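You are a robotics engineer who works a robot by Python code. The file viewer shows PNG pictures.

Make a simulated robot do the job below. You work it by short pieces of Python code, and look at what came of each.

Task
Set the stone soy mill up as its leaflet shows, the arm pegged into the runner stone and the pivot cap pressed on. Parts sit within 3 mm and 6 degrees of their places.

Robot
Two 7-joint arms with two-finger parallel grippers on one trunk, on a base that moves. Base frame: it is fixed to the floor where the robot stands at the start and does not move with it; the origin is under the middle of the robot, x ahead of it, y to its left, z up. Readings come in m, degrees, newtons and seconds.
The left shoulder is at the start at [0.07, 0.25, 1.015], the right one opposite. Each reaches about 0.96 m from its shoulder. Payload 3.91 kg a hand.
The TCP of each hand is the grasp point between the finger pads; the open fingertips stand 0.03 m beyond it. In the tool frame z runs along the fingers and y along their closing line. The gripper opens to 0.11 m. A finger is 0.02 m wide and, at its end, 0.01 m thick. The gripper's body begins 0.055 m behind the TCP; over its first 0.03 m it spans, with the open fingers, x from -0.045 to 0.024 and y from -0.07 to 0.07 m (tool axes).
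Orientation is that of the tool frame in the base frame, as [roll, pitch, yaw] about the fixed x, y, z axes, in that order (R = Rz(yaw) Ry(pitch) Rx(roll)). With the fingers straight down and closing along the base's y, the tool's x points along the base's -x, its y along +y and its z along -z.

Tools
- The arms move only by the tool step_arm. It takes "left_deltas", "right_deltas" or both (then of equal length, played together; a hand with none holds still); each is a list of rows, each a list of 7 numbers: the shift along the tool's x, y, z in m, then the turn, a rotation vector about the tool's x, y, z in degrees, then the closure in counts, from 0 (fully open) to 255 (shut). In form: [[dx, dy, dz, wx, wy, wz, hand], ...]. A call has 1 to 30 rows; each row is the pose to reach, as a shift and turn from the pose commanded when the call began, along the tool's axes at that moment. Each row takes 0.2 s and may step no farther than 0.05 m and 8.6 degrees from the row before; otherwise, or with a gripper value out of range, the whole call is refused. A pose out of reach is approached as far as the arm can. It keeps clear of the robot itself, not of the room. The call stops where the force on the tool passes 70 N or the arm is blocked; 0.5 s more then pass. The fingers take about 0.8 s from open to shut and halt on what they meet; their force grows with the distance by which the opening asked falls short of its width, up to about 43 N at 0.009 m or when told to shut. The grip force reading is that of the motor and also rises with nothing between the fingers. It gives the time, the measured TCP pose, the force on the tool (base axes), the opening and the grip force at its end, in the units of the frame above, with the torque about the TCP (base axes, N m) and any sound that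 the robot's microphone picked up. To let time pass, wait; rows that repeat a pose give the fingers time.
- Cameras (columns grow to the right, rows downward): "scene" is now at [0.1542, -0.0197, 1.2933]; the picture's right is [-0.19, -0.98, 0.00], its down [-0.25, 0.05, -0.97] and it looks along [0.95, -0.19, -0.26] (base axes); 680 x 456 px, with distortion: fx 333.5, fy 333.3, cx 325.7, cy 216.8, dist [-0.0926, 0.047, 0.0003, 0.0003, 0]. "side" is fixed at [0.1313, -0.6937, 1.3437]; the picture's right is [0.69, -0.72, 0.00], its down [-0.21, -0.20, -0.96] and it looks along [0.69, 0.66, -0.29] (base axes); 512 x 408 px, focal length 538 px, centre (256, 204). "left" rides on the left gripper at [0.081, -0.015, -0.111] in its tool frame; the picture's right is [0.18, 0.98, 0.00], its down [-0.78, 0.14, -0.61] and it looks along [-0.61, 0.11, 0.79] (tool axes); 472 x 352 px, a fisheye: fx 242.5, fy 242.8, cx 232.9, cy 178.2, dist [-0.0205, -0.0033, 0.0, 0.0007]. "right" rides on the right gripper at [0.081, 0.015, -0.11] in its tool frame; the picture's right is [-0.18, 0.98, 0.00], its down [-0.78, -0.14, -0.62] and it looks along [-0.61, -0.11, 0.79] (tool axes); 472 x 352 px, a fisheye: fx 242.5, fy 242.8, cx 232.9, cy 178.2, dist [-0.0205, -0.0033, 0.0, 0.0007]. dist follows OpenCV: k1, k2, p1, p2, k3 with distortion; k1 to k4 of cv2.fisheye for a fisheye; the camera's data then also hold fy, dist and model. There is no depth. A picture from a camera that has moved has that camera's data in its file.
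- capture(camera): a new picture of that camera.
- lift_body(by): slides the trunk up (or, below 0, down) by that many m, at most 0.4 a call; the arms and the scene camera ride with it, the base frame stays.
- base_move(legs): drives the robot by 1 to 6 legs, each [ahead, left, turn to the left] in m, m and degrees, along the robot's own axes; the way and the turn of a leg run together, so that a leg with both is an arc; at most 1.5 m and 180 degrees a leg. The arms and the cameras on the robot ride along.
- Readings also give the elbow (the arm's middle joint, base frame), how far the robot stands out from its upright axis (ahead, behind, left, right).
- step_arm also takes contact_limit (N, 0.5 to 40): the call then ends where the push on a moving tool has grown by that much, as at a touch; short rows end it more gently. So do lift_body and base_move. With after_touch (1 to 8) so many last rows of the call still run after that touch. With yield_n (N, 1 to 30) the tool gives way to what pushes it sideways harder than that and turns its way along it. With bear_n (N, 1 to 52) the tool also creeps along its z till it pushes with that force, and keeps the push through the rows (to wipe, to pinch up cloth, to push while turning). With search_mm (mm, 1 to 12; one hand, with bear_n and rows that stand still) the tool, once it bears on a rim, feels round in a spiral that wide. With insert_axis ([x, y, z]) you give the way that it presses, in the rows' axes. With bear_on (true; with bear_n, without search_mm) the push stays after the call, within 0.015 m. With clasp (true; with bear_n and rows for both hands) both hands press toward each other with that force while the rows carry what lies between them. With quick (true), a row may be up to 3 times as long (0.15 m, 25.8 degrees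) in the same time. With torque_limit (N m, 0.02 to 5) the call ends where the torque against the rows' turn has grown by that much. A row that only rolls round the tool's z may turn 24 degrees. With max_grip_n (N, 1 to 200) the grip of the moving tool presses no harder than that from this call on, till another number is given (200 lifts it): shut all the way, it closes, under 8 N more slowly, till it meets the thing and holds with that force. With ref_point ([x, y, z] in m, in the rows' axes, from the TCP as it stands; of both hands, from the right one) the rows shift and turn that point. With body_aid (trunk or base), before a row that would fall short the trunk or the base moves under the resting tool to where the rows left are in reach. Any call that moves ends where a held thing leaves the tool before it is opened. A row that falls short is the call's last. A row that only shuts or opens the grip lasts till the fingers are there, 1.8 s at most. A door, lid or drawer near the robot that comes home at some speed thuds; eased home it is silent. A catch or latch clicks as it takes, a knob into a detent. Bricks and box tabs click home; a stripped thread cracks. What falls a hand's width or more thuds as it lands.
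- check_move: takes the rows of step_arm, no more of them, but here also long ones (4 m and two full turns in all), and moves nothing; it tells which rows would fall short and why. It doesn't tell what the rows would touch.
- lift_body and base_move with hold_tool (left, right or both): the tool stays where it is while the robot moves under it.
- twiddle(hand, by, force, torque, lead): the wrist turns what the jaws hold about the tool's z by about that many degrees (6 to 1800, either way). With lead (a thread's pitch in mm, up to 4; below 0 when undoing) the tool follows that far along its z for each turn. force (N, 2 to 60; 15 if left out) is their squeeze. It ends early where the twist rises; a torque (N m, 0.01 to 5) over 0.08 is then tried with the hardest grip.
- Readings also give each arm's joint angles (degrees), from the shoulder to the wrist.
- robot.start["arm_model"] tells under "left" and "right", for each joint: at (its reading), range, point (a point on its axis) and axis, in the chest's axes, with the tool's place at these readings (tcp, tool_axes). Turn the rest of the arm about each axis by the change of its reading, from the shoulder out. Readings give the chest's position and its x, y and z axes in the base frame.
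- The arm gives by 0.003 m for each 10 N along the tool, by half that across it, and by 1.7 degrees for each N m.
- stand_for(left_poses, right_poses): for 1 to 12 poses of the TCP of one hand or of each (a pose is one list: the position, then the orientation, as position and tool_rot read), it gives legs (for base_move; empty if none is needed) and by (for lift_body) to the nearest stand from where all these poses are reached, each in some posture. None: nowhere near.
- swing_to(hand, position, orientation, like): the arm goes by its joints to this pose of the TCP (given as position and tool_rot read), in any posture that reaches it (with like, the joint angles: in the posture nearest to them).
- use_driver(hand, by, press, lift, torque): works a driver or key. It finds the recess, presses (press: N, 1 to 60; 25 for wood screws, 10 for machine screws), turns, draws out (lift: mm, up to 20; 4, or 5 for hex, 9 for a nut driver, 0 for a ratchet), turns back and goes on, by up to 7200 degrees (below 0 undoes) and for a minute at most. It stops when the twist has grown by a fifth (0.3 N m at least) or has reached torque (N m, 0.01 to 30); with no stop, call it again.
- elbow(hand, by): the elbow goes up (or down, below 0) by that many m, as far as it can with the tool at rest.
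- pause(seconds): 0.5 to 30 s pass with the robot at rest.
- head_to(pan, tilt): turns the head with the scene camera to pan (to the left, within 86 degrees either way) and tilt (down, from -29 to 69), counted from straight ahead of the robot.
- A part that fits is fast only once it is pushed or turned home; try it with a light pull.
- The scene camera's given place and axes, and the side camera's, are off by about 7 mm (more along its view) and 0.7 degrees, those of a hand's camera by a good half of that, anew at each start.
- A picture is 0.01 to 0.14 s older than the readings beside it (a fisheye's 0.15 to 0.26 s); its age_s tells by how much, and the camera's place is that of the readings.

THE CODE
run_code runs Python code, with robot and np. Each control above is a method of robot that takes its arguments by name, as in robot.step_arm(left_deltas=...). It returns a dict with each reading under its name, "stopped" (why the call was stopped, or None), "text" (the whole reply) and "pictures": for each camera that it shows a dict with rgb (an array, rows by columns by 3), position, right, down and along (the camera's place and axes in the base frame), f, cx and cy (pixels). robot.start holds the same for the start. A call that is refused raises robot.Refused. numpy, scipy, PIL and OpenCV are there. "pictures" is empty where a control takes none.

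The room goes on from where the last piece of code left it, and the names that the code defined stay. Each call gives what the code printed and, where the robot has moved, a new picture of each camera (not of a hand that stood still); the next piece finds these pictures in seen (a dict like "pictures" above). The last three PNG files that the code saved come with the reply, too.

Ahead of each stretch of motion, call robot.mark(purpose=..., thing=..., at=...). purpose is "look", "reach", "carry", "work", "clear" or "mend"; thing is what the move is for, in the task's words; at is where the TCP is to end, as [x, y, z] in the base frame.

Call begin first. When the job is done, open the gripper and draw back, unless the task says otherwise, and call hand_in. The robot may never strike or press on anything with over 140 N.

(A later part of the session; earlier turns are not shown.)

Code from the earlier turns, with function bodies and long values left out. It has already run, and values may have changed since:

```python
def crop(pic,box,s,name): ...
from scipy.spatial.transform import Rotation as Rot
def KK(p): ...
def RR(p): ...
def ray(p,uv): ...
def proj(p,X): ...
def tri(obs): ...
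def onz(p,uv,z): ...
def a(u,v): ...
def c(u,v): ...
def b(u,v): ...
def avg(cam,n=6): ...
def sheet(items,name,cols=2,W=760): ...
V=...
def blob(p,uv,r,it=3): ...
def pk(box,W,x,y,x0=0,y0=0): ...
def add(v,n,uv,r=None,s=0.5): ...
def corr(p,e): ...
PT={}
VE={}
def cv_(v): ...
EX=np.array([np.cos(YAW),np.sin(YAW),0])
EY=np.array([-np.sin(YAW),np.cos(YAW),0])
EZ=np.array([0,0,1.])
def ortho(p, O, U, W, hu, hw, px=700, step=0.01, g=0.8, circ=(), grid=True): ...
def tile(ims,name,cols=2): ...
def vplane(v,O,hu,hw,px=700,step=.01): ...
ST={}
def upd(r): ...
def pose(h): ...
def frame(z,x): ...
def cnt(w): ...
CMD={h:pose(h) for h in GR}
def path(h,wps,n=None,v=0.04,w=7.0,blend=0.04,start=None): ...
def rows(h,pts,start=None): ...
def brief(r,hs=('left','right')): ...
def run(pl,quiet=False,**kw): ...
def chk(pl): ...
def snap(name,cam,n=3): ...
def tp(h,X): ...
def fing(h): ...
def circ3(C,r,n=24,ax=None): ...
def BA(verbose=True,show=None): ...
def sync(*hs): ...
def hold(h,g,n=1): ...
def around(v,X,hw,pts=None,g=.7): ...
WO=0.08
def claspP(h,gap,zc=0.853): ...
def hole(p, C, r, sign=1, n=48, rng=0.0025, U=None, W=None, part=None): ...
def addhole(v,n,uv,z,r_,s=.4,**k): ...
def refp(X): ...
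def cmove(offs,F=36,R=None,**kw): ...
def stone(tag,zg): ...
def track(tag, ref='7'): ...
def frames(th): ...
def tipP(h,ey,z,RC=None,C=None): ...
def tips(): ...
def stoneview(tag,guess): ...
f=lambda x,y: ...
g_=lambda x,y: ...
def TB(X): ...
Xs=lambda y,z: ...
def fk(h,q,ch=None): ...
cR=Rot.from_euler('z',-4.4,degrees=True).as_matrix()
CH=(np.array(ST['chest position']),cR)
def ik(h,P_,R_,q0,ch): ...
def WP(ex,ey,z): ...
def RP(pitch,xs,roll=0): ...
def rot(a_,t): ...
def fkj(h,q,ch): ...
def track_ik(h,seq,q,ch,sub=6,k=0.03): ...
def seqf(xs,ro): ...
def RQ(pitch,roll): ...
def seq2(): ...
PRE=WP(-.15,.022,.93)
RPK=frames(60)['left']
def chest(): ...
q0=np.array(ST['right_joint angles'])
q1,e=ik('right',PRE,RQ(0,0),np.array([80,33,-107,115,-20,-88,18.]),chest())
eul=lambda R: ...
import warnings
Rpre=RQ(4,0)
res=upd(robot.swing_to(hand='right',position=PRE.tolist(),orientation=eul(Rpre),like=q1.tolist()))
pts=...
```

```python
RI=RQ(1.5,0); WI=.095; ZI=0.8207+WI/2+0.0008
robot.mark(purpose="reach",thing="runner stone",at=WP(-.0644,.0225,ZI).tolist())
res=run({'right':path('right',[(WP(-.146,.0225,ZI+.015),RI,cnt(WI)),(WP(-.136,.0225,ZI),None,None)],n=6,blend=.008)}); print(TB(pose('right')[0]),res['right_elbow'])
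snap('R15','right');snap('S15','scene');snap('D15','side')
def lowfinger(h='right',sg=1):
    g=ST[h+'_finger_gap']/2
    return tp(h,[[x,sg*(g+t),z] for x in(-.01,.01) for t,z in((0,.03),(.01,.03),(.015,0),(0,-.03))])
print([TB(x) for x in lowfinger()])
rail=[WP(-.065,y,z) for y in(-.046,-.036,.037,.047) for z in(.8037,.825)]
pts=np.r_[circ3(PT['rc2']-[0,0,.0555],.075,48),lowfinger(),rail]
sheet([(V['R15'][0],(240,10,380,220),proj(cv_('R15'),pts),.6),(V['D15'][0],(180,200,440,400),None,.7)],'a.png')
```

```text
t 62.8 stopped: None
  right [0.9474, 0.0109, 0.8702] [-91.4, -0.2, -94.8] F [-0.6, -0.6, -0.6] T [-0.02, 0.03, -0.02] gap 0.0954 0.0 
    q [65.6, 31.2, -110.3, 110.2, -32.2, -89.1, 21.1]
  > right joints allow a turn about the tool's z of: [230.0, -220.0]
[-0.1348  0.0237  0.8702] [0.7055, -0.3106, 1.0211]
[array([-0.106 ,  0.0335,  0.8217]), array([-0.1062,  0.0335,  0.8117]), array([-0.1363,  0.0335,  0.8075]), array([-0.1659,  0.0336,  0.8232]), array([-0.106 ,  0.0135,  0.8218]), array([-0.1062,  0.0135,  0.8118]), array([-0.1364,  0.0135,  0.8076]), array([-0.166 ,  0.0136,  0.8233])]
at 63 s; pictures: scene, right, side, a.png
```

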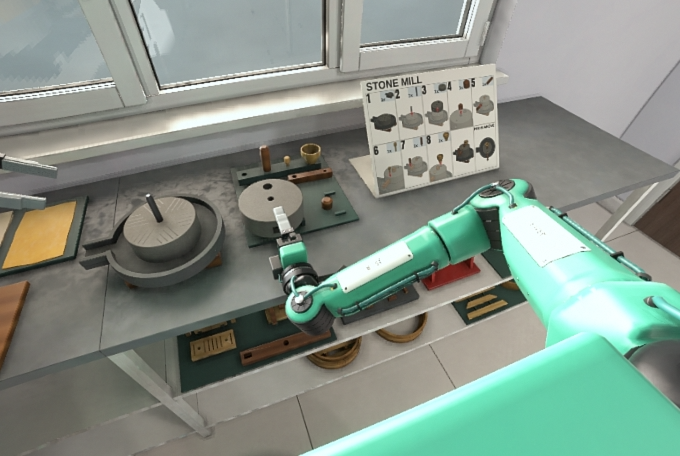

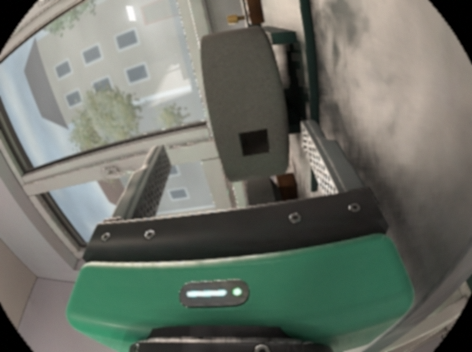

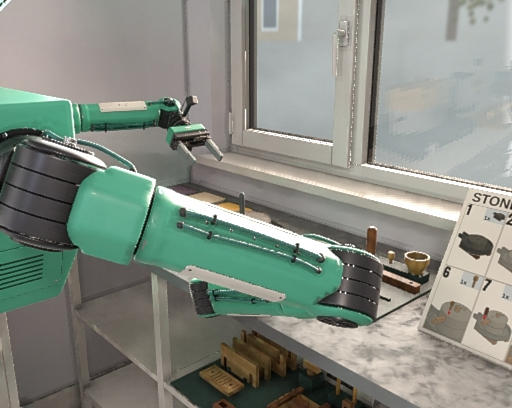

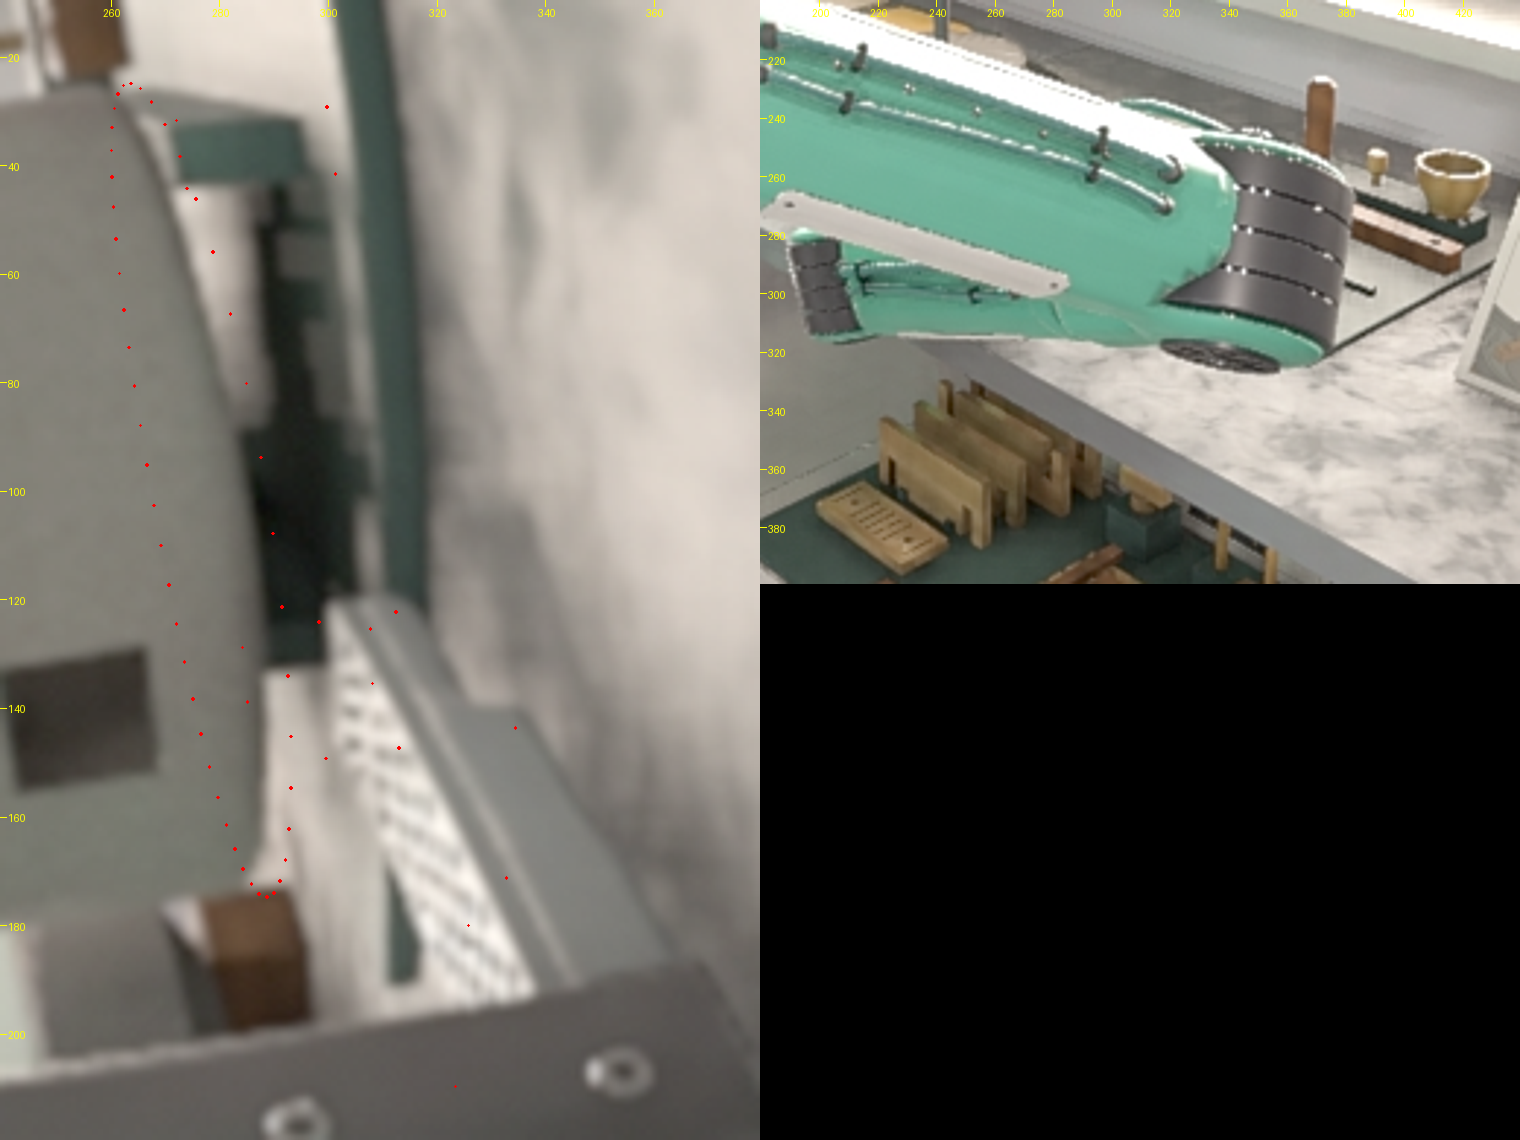

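```python
q=cv_('R15')
ims=[ortho(q,WP(TB(PT['t1'])[0],0,.815),-EY,EZ,.06,.025,1200,step=.005,g=.6),ortho(q,WP(-.065,0,.815),-EY,EZ,.06,.025,1200,step=.005,g=.6),ortho(q,WP(-.135,.0135,.815),EX,EZ,.06,.025,1200,step=.005,g=.6)]
tile(ims,'a.png',1); print(TB(PT['t1']),TB(PT['t2']))
```

```text
[-0.0846 -0.1788  0.8039] [-0.0845  0.0998  0.804 ]
at 63 s; pictures: a.png
```

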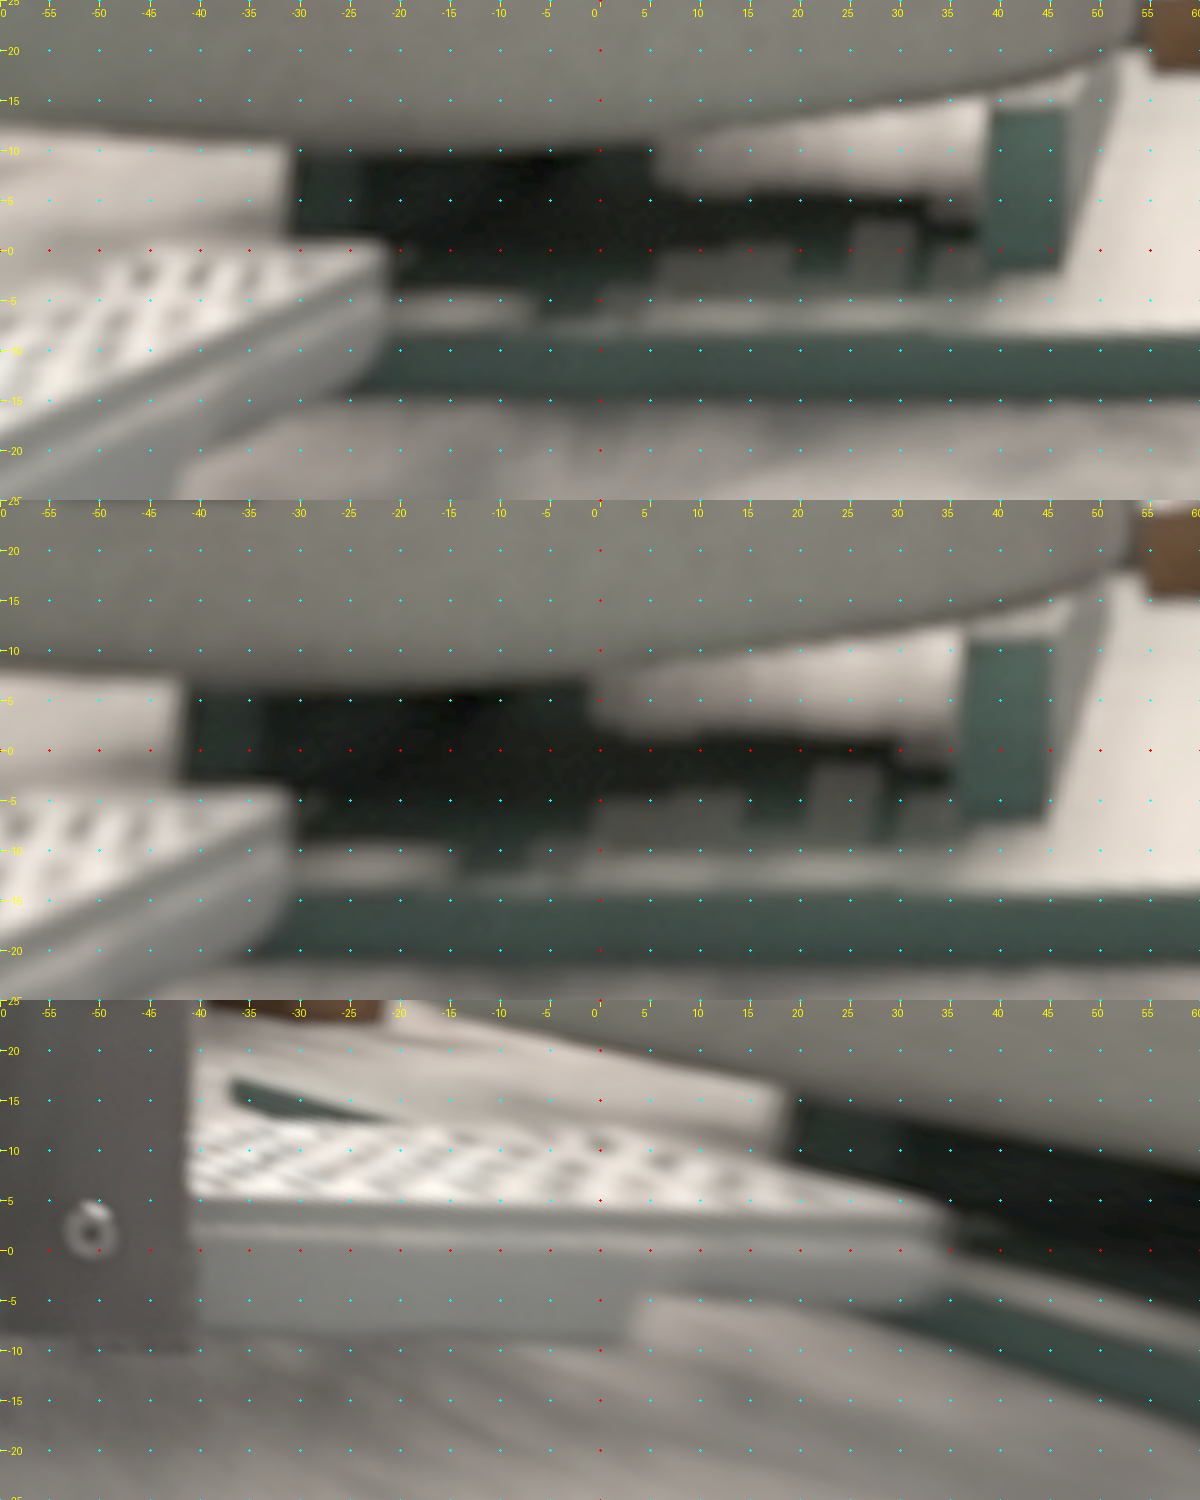

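```python
sync('right'); RI=RQ(1.0,0); ZI=0.8713
res=run({'right':path('right',[(WP(-.124,.0197,ZI),RI,cnt(WI)),(WP(-.0644,.0197,ZI),None,None)],n=12,blend=.003)},contact_limit=8); print(TB(pose('right')[0]))
print([TB(x) for x in lowfinger()])
snap('R16','right');snap('S16','scene');snap('L16','left')
pts=np.r_[[PT['rc2'],PT['rf2']],circ3(PT['rc2'],.075,48),lowfinger(),lowfinger(sg=-1)]
sheet([(V['R16'][0],(100,0,400,240),proj(cv_('R16'),pts),.6),(V['S16'][0],(220,160,340,290),proj(cv_('S16'),pts),.7),(V['L16'][0],(190,0,330,90),proj(cv_('L16'),pts),.7)],'a.png')
```

```text
t 66.3 stopped: None
  right [1.017, -0.001, 0.8704] [-90.9, 0.1, -94.8] F [-0.6, 0.6, 0.8] T [0.01, 0.04, -0.01] gap 0.0954 0.2 
    q [68.1, 29.6, -108.5, 99.9, -29.7, -80.1, 24.3]
  > right joints allow a turn about the tool's z of: [230.0, -220.0]
[-0.0645  0.0176  0.8704]
[array([-0.0352,  0.0276,  0.8223]), array([-0.0354,  0.0276,  0.8123]), array([-0.0654,  0.0277,  0.8077]), array([-0.0952,  0.0277,  0.8232]), array([-0.0352,  0.0076,  0.8222]), array([-0.0354,  0.0076,  0.8122]), array([-0.0655,  0.0077,  0.8077]), array([-0.0952,  0.0077,  0.8232])]
at 66 s; pictures: scene, right, side, a.png
```

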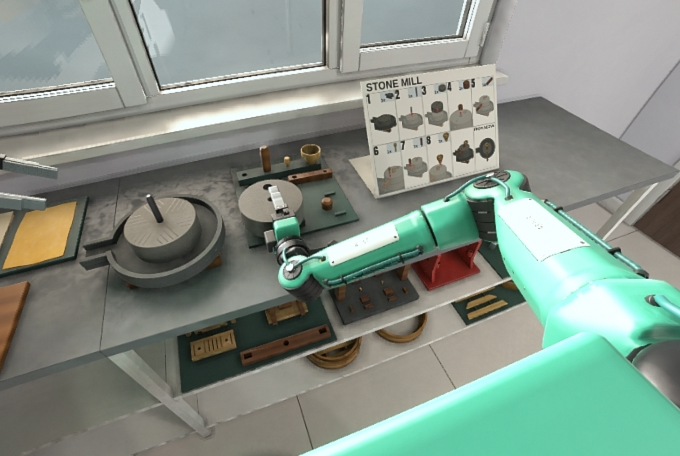

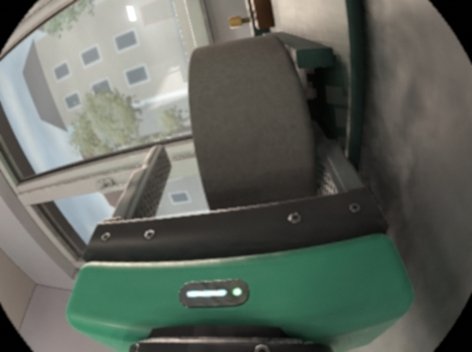

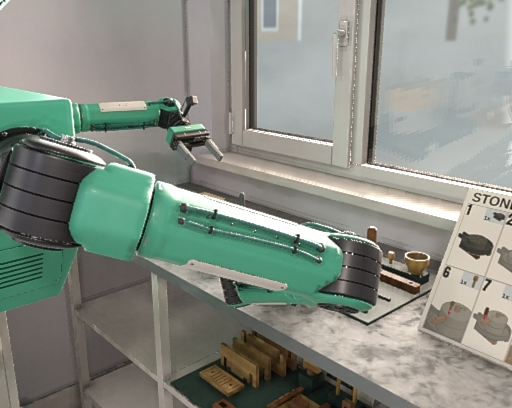

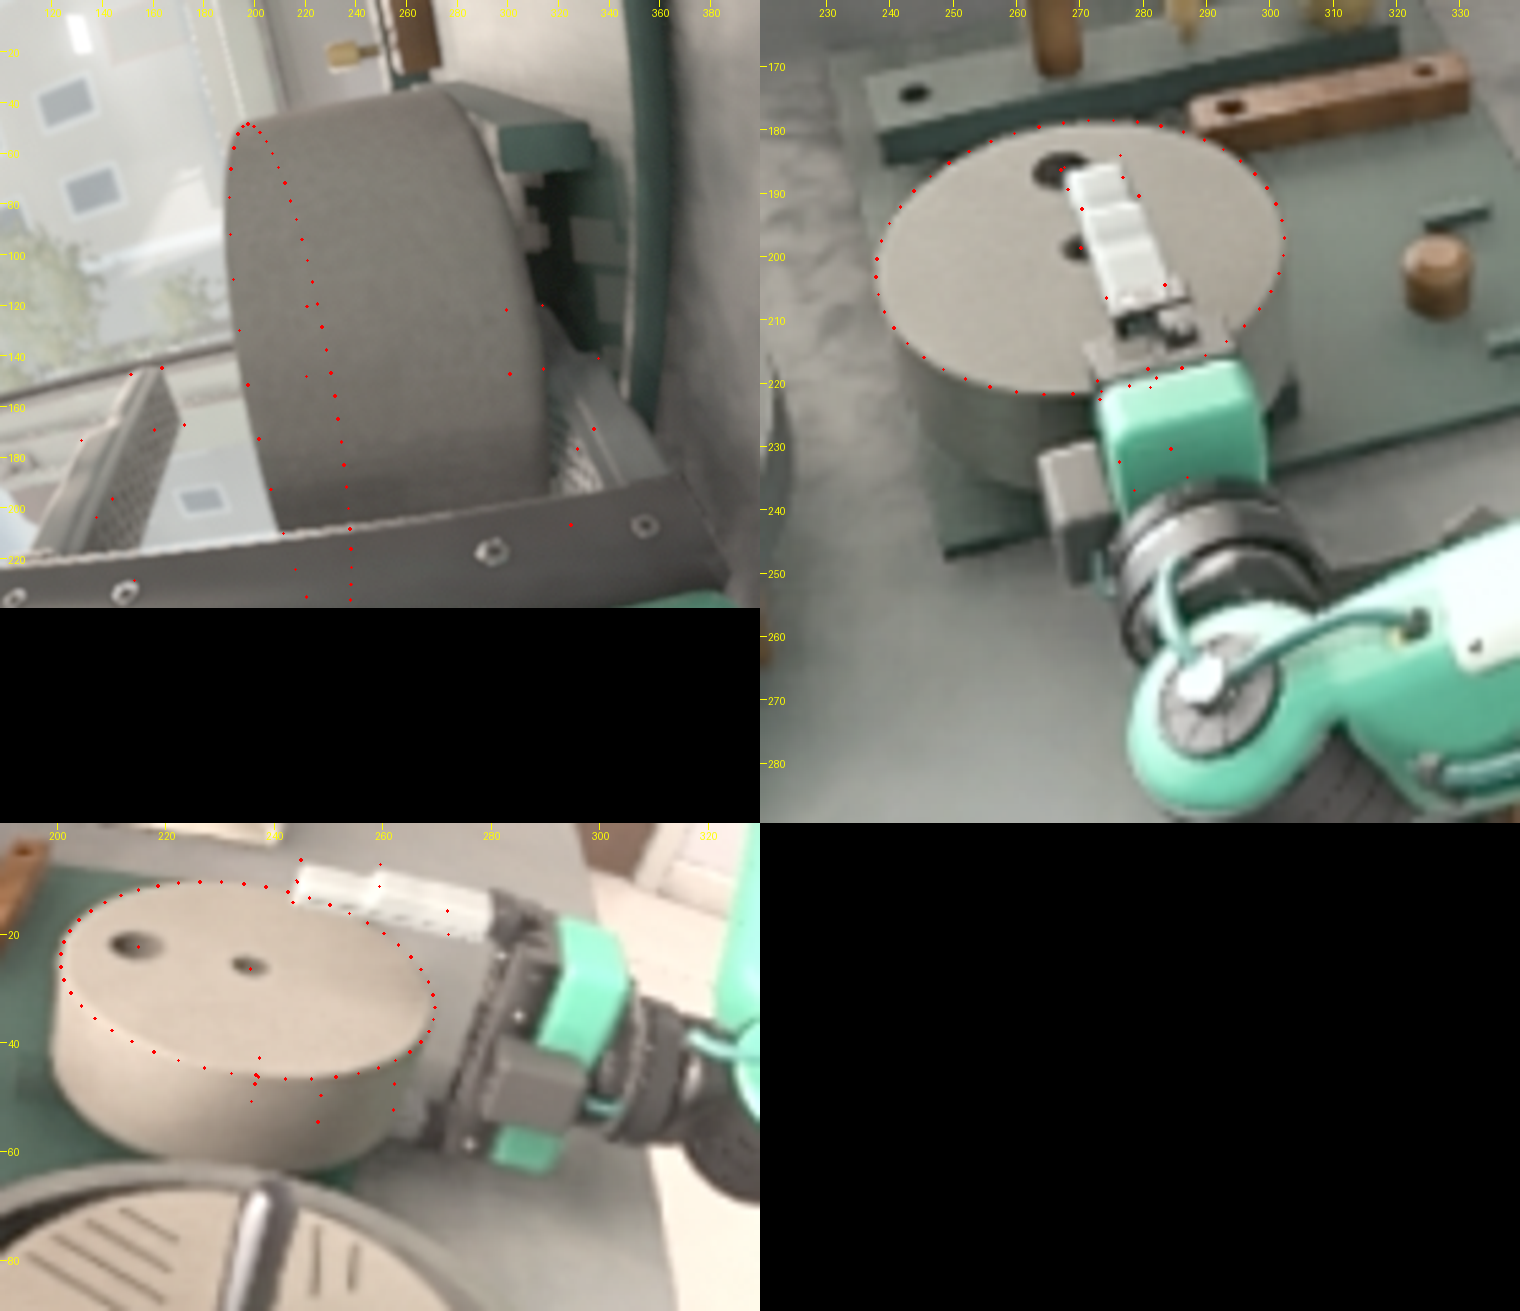

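```python
sync('right'); p0=CMD['right'][0]+0.003*EY
pr=[(p0,RQ(1.5,0),cnt(.088)),(p0-[0,0,.0005],RQ(3,0),cnt(.076)),(p0-[0,0,.0015],RQ(4.5,0),cnt(.064)),(p0-[0,0,.002],RQ(5.5,0),cnt(.052)),(p0-[0,0,.002],RQ(6,0),255),(p0-[0,0,.002],RQ(6,0),255),(p0-[0,0,.002],RQ(6,0),255)]
res=run({'right':pr}); print(TB(pose('right')[0]))
if res['stopped'] is None and 0.05<res['right_finger_gap']<0.058:
    robot.mark(purpose="mend",thing="runner stone",at=WP(-.03,.022,.96).tolist())
    res=run({'right':path('right',[(p0+[0,0,.022],RQ(8,0),255)],n=4)}); print(TB(pose('right')[0]))
snap('R17','right');snap('S17','scene');snap('L17','left')
sheet([(V['R17'][0],(100,0,400,240),None,.6),(V['S17'][0],(220,150,340,280),None,.7),(V['L17'][0],(190,0,330,90),None,.7)],'a.png')
```

```text
t 67.8 stopped: None
  right [1.0185, 0.0025, 0.8667] [-95.2, 0.2, -94.7] F [5.2, -0.9, -11.7] T [-0.02, -0.55, -0.09] gap 0.0549 43.0 
    q [68.4, 29.8, -107.5, 100.9, -25.1, -78.4, 22.4]
  > right joints allow a turn about the tool's z of: [230.0, -220.0]
[-0.0633  0.0212  0.8667]
t 69.3 stopped: None
  right [1.0176, 0.0036, 0.8904] [-99.5, 0.0, -94.6] F [1.2, -0.1, -24.4] T [-0.03, 1.0, -0.03] gap 0.0549 42.8 
    q [71.5, 31.1, -106.1, 104.9, -17.6, -77.9, 18.3]
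  > right joints allow a turn about the tool's z of: [240.0, -220.0]
[-0.0642  0.0222  0.8904]
at 69 s; pictures: scene, right, side, a.png
```

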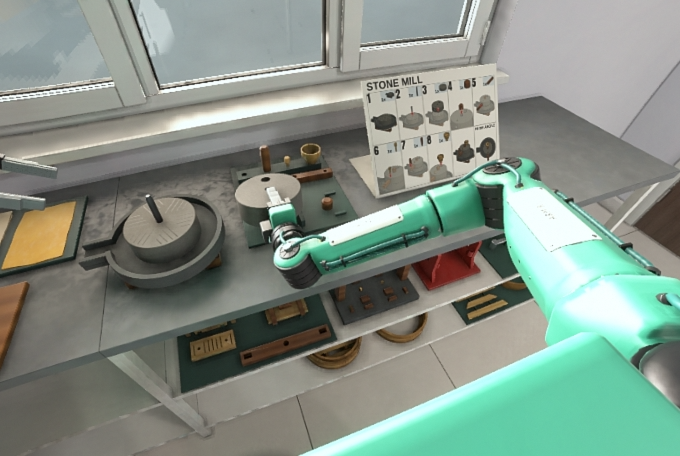

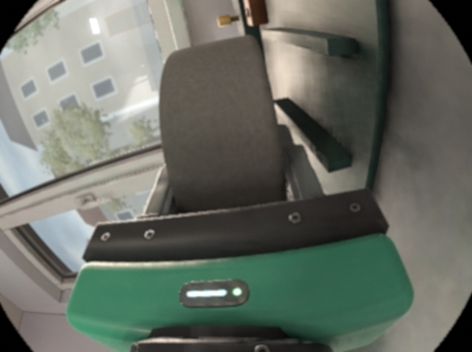

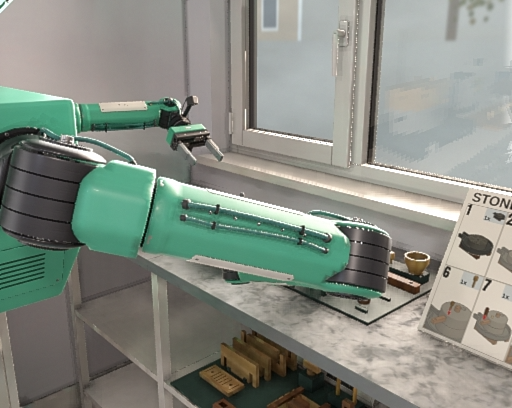

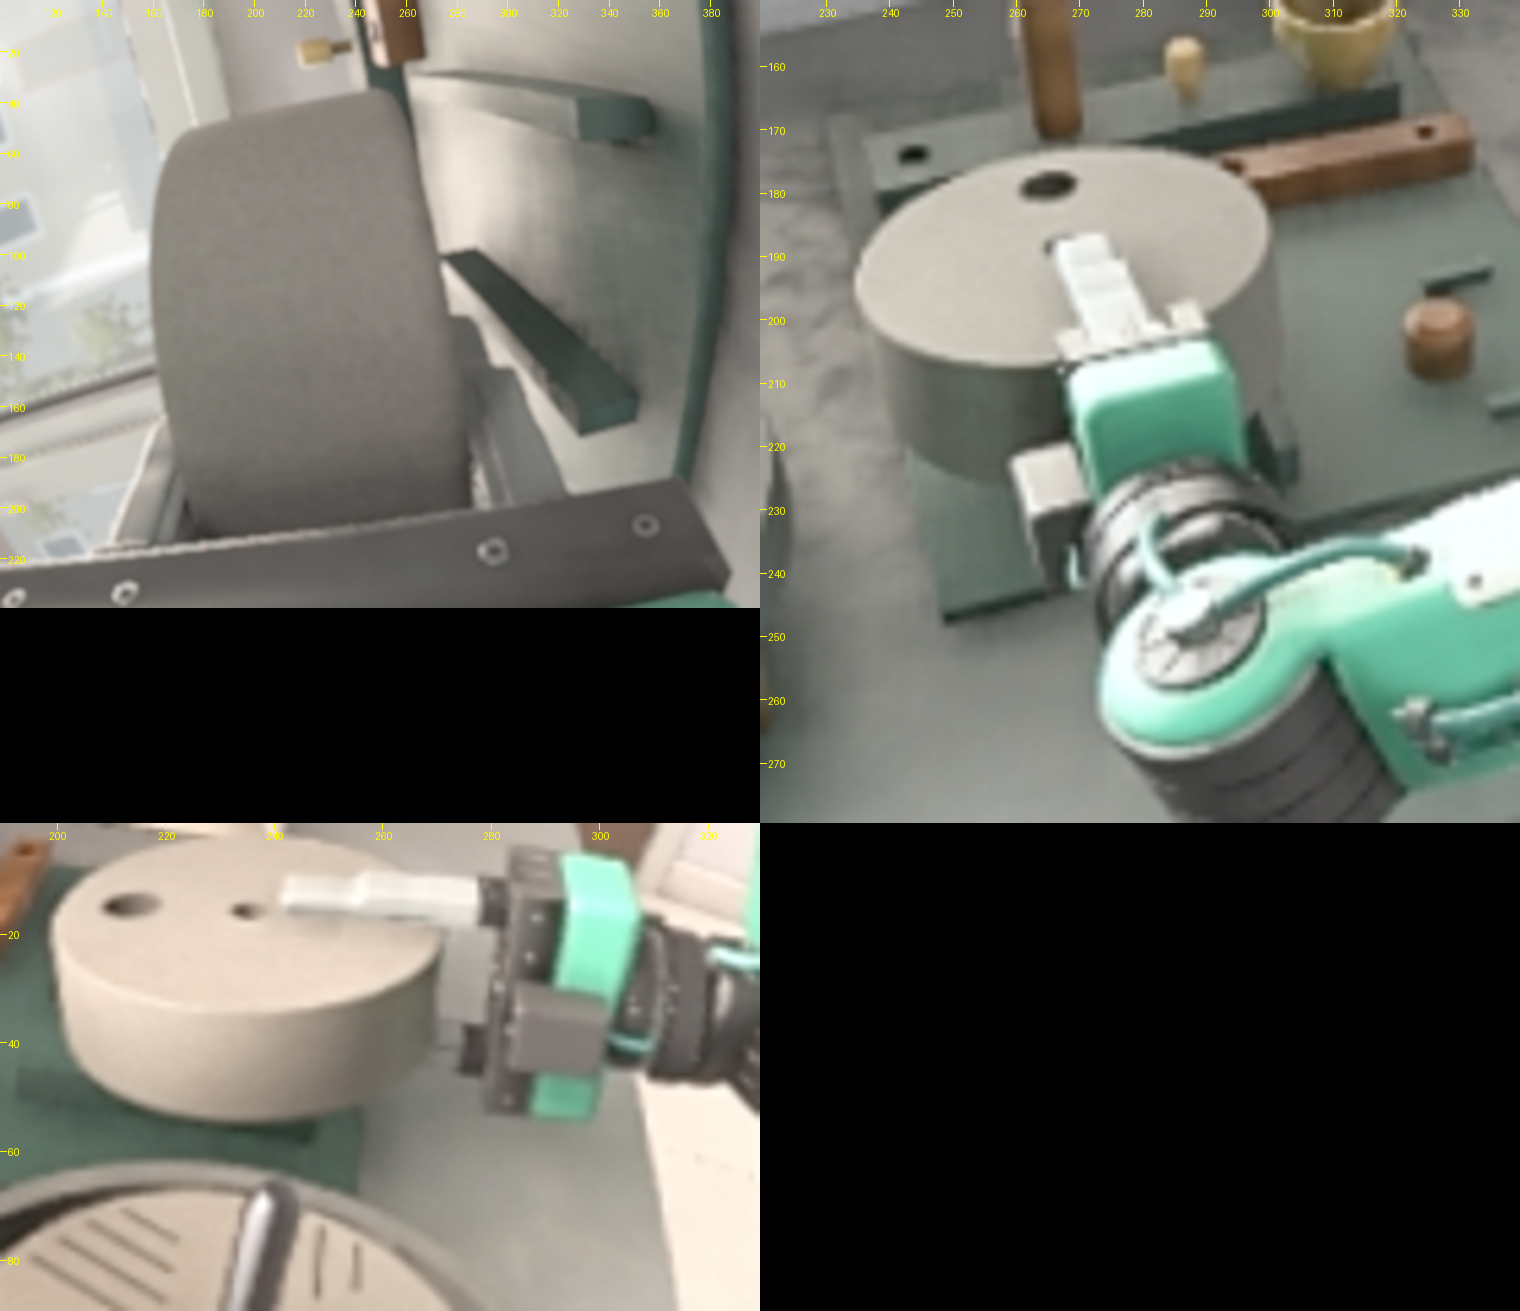

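```python
CT=np.array([0,0,0.0405])
def SP(ex,ey,zc,R): return WP(ex,ey,zc)-R@CT
def zc(ps,cl=.009): a_=np.radians(ps); return .825+cl+.075*np.sin(a_)+.0275*np.cos(a_)
pose17=pose('right')
wps=[(SP(-.022+.012*s,.022*(1-s),max(zc(ps),.886),RQ(ps,0)),RQ(ps,0),255) for s,ps in((.2,25),(.45,45),(.7,65),(1,88))]
pr=path('right',wps,n=18,blend=0.01)
spin=[(SP(-.01,0,zc(88)+.005,RQ(88,r_)),RQ(88,r_),255) for r_ in(-50,-100)]+[(SP(-.02,.01,.935,RQ(68,-135)),RQ(68,-135),255),(SP(-.03,.04,.98,RQ(35,-168)),RQ(35,-168),255),(SP(-.035,.14,1.02,RQ(0,-180)),RQ(0,-180),255),(SP(-.037,.266,1.02,RQ(0,-180)),RQ(0,-180),255),(SP(-.037,.266,.95,RQ(0,-180)),RQ(0,-180),255),(SP(-.12,.266,.95,RQ(0,-180)),RQ(0,-180),255)]
ck=robot.check_move(right_deltas=rows('right',wps+spin))['text']; print(ck)
if ck.startswith('every row'):
    res=run({'right':pr}); print(TB(pose('right')[0]),res['right_elbow'])
    snap('R18','right');snap('S18','scene');snap('L18','left');snap('D18','side')
    sheet([(V['R17'][0],(100,0,400,240),None,.6),(V['R18'][0],(100,0,400,240),None,.6),(V['S18'][0],(220,130,340,260),None,.7),(V['L18'][0],(170,0,310,90),None,.7)],'a.png')
```

```text
every row is in reach
t 74.0 stopped: None
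  right [1.0702, -0.0225, 0.9481] [-177.3, -0.1, -94.5] F [-0.3, 0.2, -24.4] T [-0.12, 0.04, 0.01] gap 0.0549 43.3 
    q [83.5, 22.3, -87.6, 69.9, 82.0, -85.7, -42.3]
  > right joints allow a turn about the tool's z of: [220.0, -120.0]
[-0.0097  0.0005  0.9481] [0.7688, -0.2589, 1.1589]
at 74 s; pictures: scene, right, side, a.png
```

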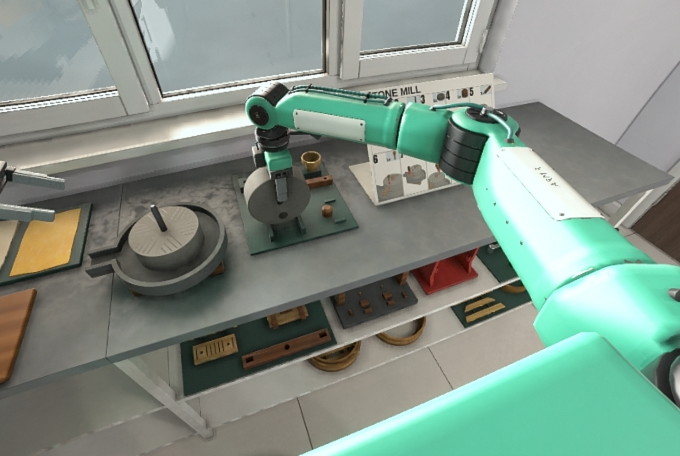

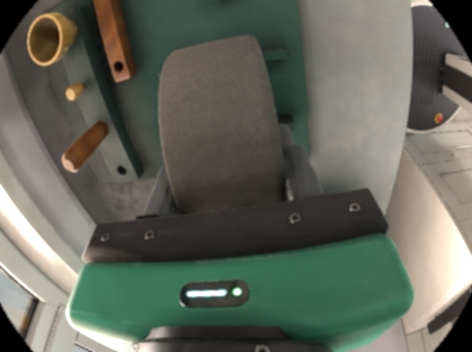

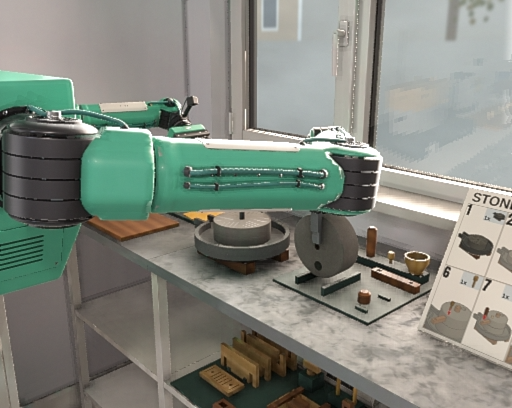

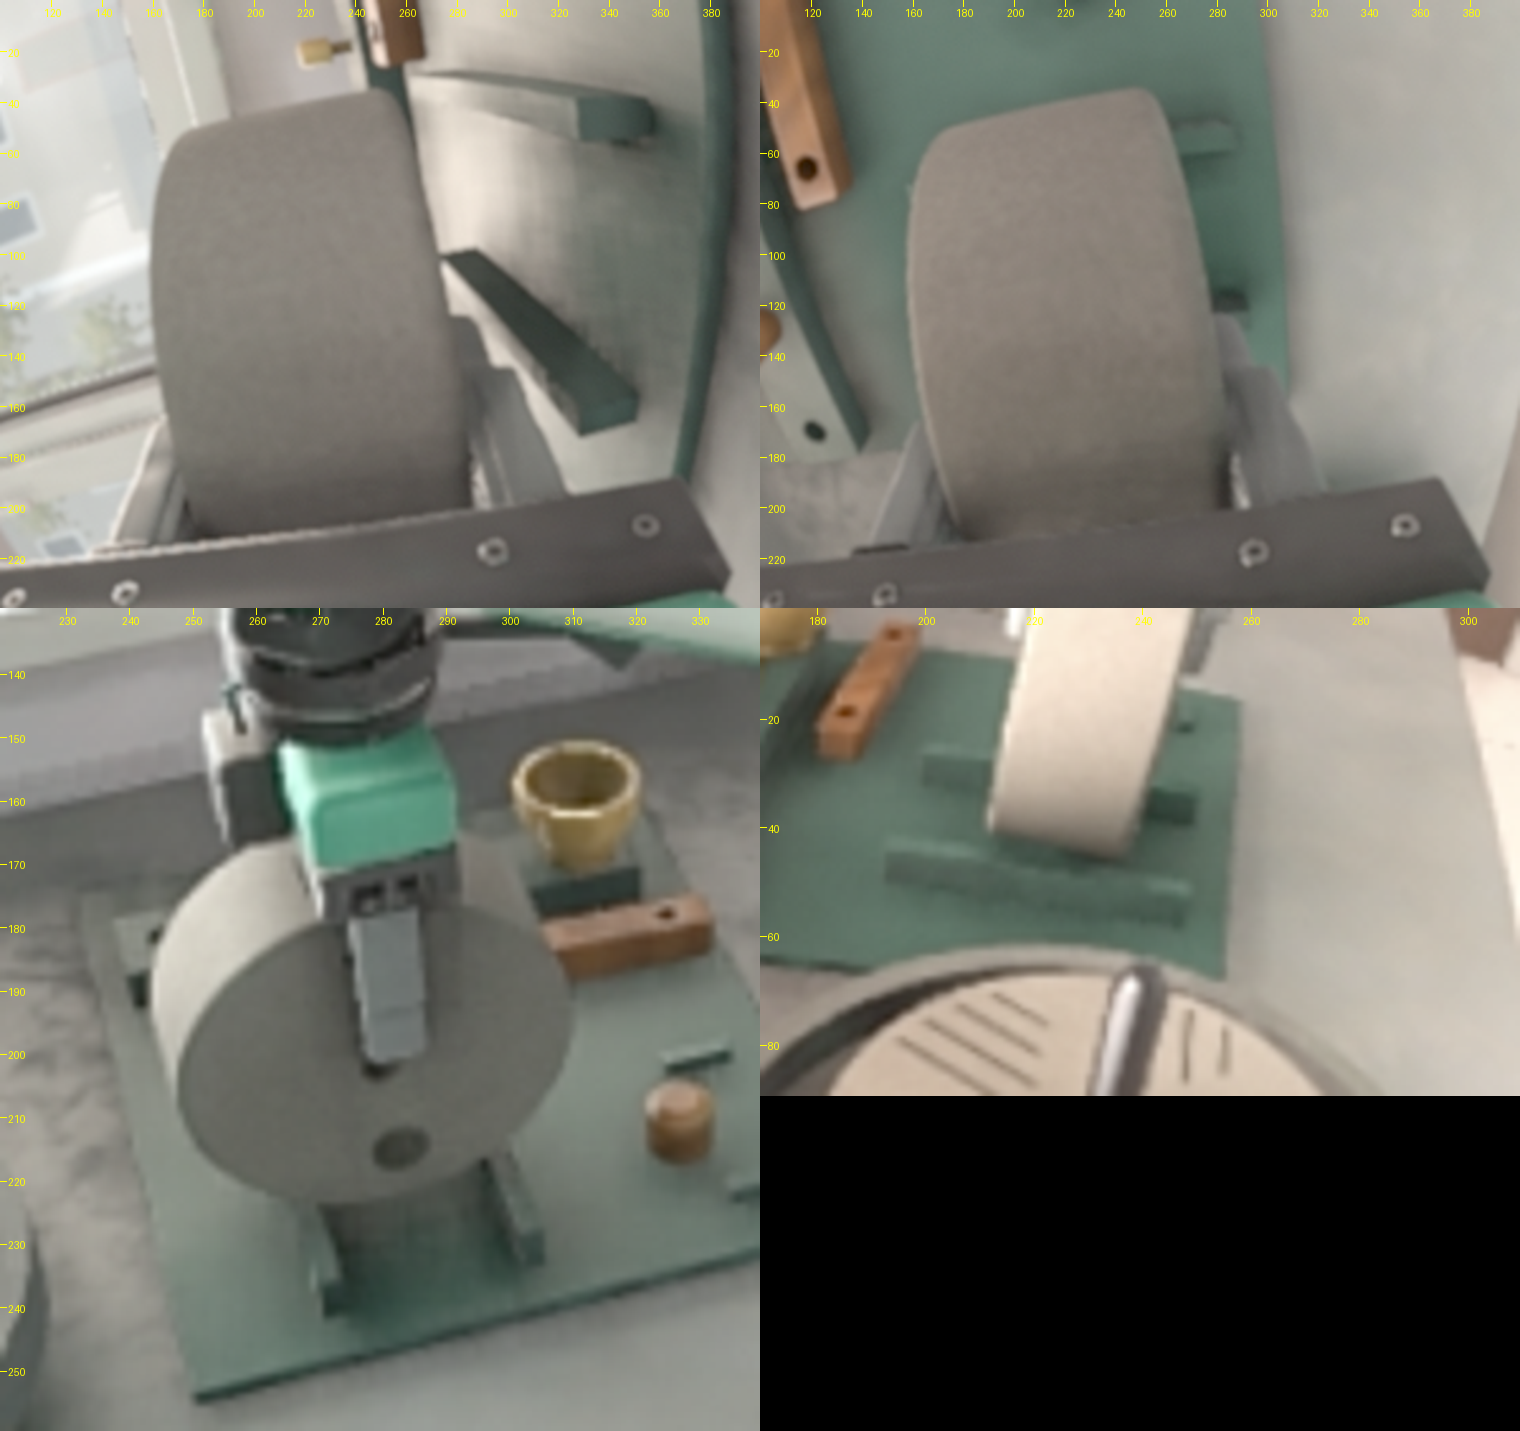

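```python
p0,R0=CMD['right']
an=np.cumsum([3,6,9,11,12,12,12,12,12,10,7,4]); 
res=run({'right':[(p0,R0@Rot.from_euler('z',-a_,degrees=True).as_matrix(),255) for a_ in an]})
YW=Rot.from_euler('z',-3.2,degrees=True).as_matrix()
RM=YW@RQ(-1.5,-180)
pb=TB((PT['bh']+PT['ptop'])/2); print(pb)
CT=np.array([-.004,0,.0412])
wps=[(SP(ex,ey,z,RQ(ps,r_)),RQ(ps,r_),255) for ex,ey,z,ps,r_ in((-.012,.003,.918,75,-128),(-.016,.008,.925,55,-148),(-.02,.02,.945,35,-163),(-.025,.045,.99,15,-175))]
wps+=[(SP(-.03,.10,1.03,RM),RM,255),(SP(pb[0],pb[1],1.03,RM),RM,255),(SP(pb[0],pb[1],1.014,RM),RM,255)]
pr=path('right',wps,n=30,v=.03,w=6,blend=.015)
ck=robot.check_move(right_deltas=rows('right',pr))['text']; print(ck)
if ck.startswith('every row') and res['stopped'] is None and res['right_force'][2]<-20:
    robot.mark(purpose="carry",thing="runner stone",at=SP(pb[0],pb[1],.95,RM).tolist())
    res=run({'right':pr}); print(TB(pose('right')[0]),res['right_elbow'])
    snap('R19','right');snap('S19','scene');snap('L19','left');snap('D19','side')
    p,R=pose('right'); cg=p+R@CT+[0,0,.0275]; print(TB(cg))
    pts=np.r_[circ3(cg,.075,48),circ3(cg-[0,0,.055],.075,48),[cg,cg+.046*EX,PT['ptop'],PT['bh']]]
    sheet([(V['R19'][0],(60,0,400,240),proj(cv_('R19'),pts),.6),around('S19',cg-[0,0,.05],70,pts),around('L19',cg-[0,0,.05],85,pts),around('D19',cg-[0,0,.05],60,pts)],'a.png')
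```

```text
t 76.9 stopped: None
  right [1.0696, -0.0211, 0.9503] [179.4, -3.0, 15.6] F [-0.1, 0.1, -23.3] T [0.02, -0.07, 0.06] gap 0.0549 43.1 
    q [83.4, 22.4, -87.1, 70.0, 81.9, -85.6, -152.3]
  > right joints allow a turn about the tool's z of: [330.0, -10.0]
[-0.0376  0.2657  0.9399]
every row is in reach
t 84.2 stopped: None
  right [1.0226, 0.254, 1.0137] [89.0, 0.1, 82.2] F [-0.6, 1.6, -24.8] T [0.25, 1.0, 0.01] gap 0.0549 43.1 
    q [82.8, -6.1, -110.8, 84.6, -4.7, -96.6, -159.4]
  > right joints allow a turn about the tool's z of: [270.0, -40.0]
[-0.0798  0.2722  1.0137] [0.7998, -0.062, 1.1496]
[-0.0389  0.2659  1.0419]
at 84 s; pictures: scene, right, side, a.png
```

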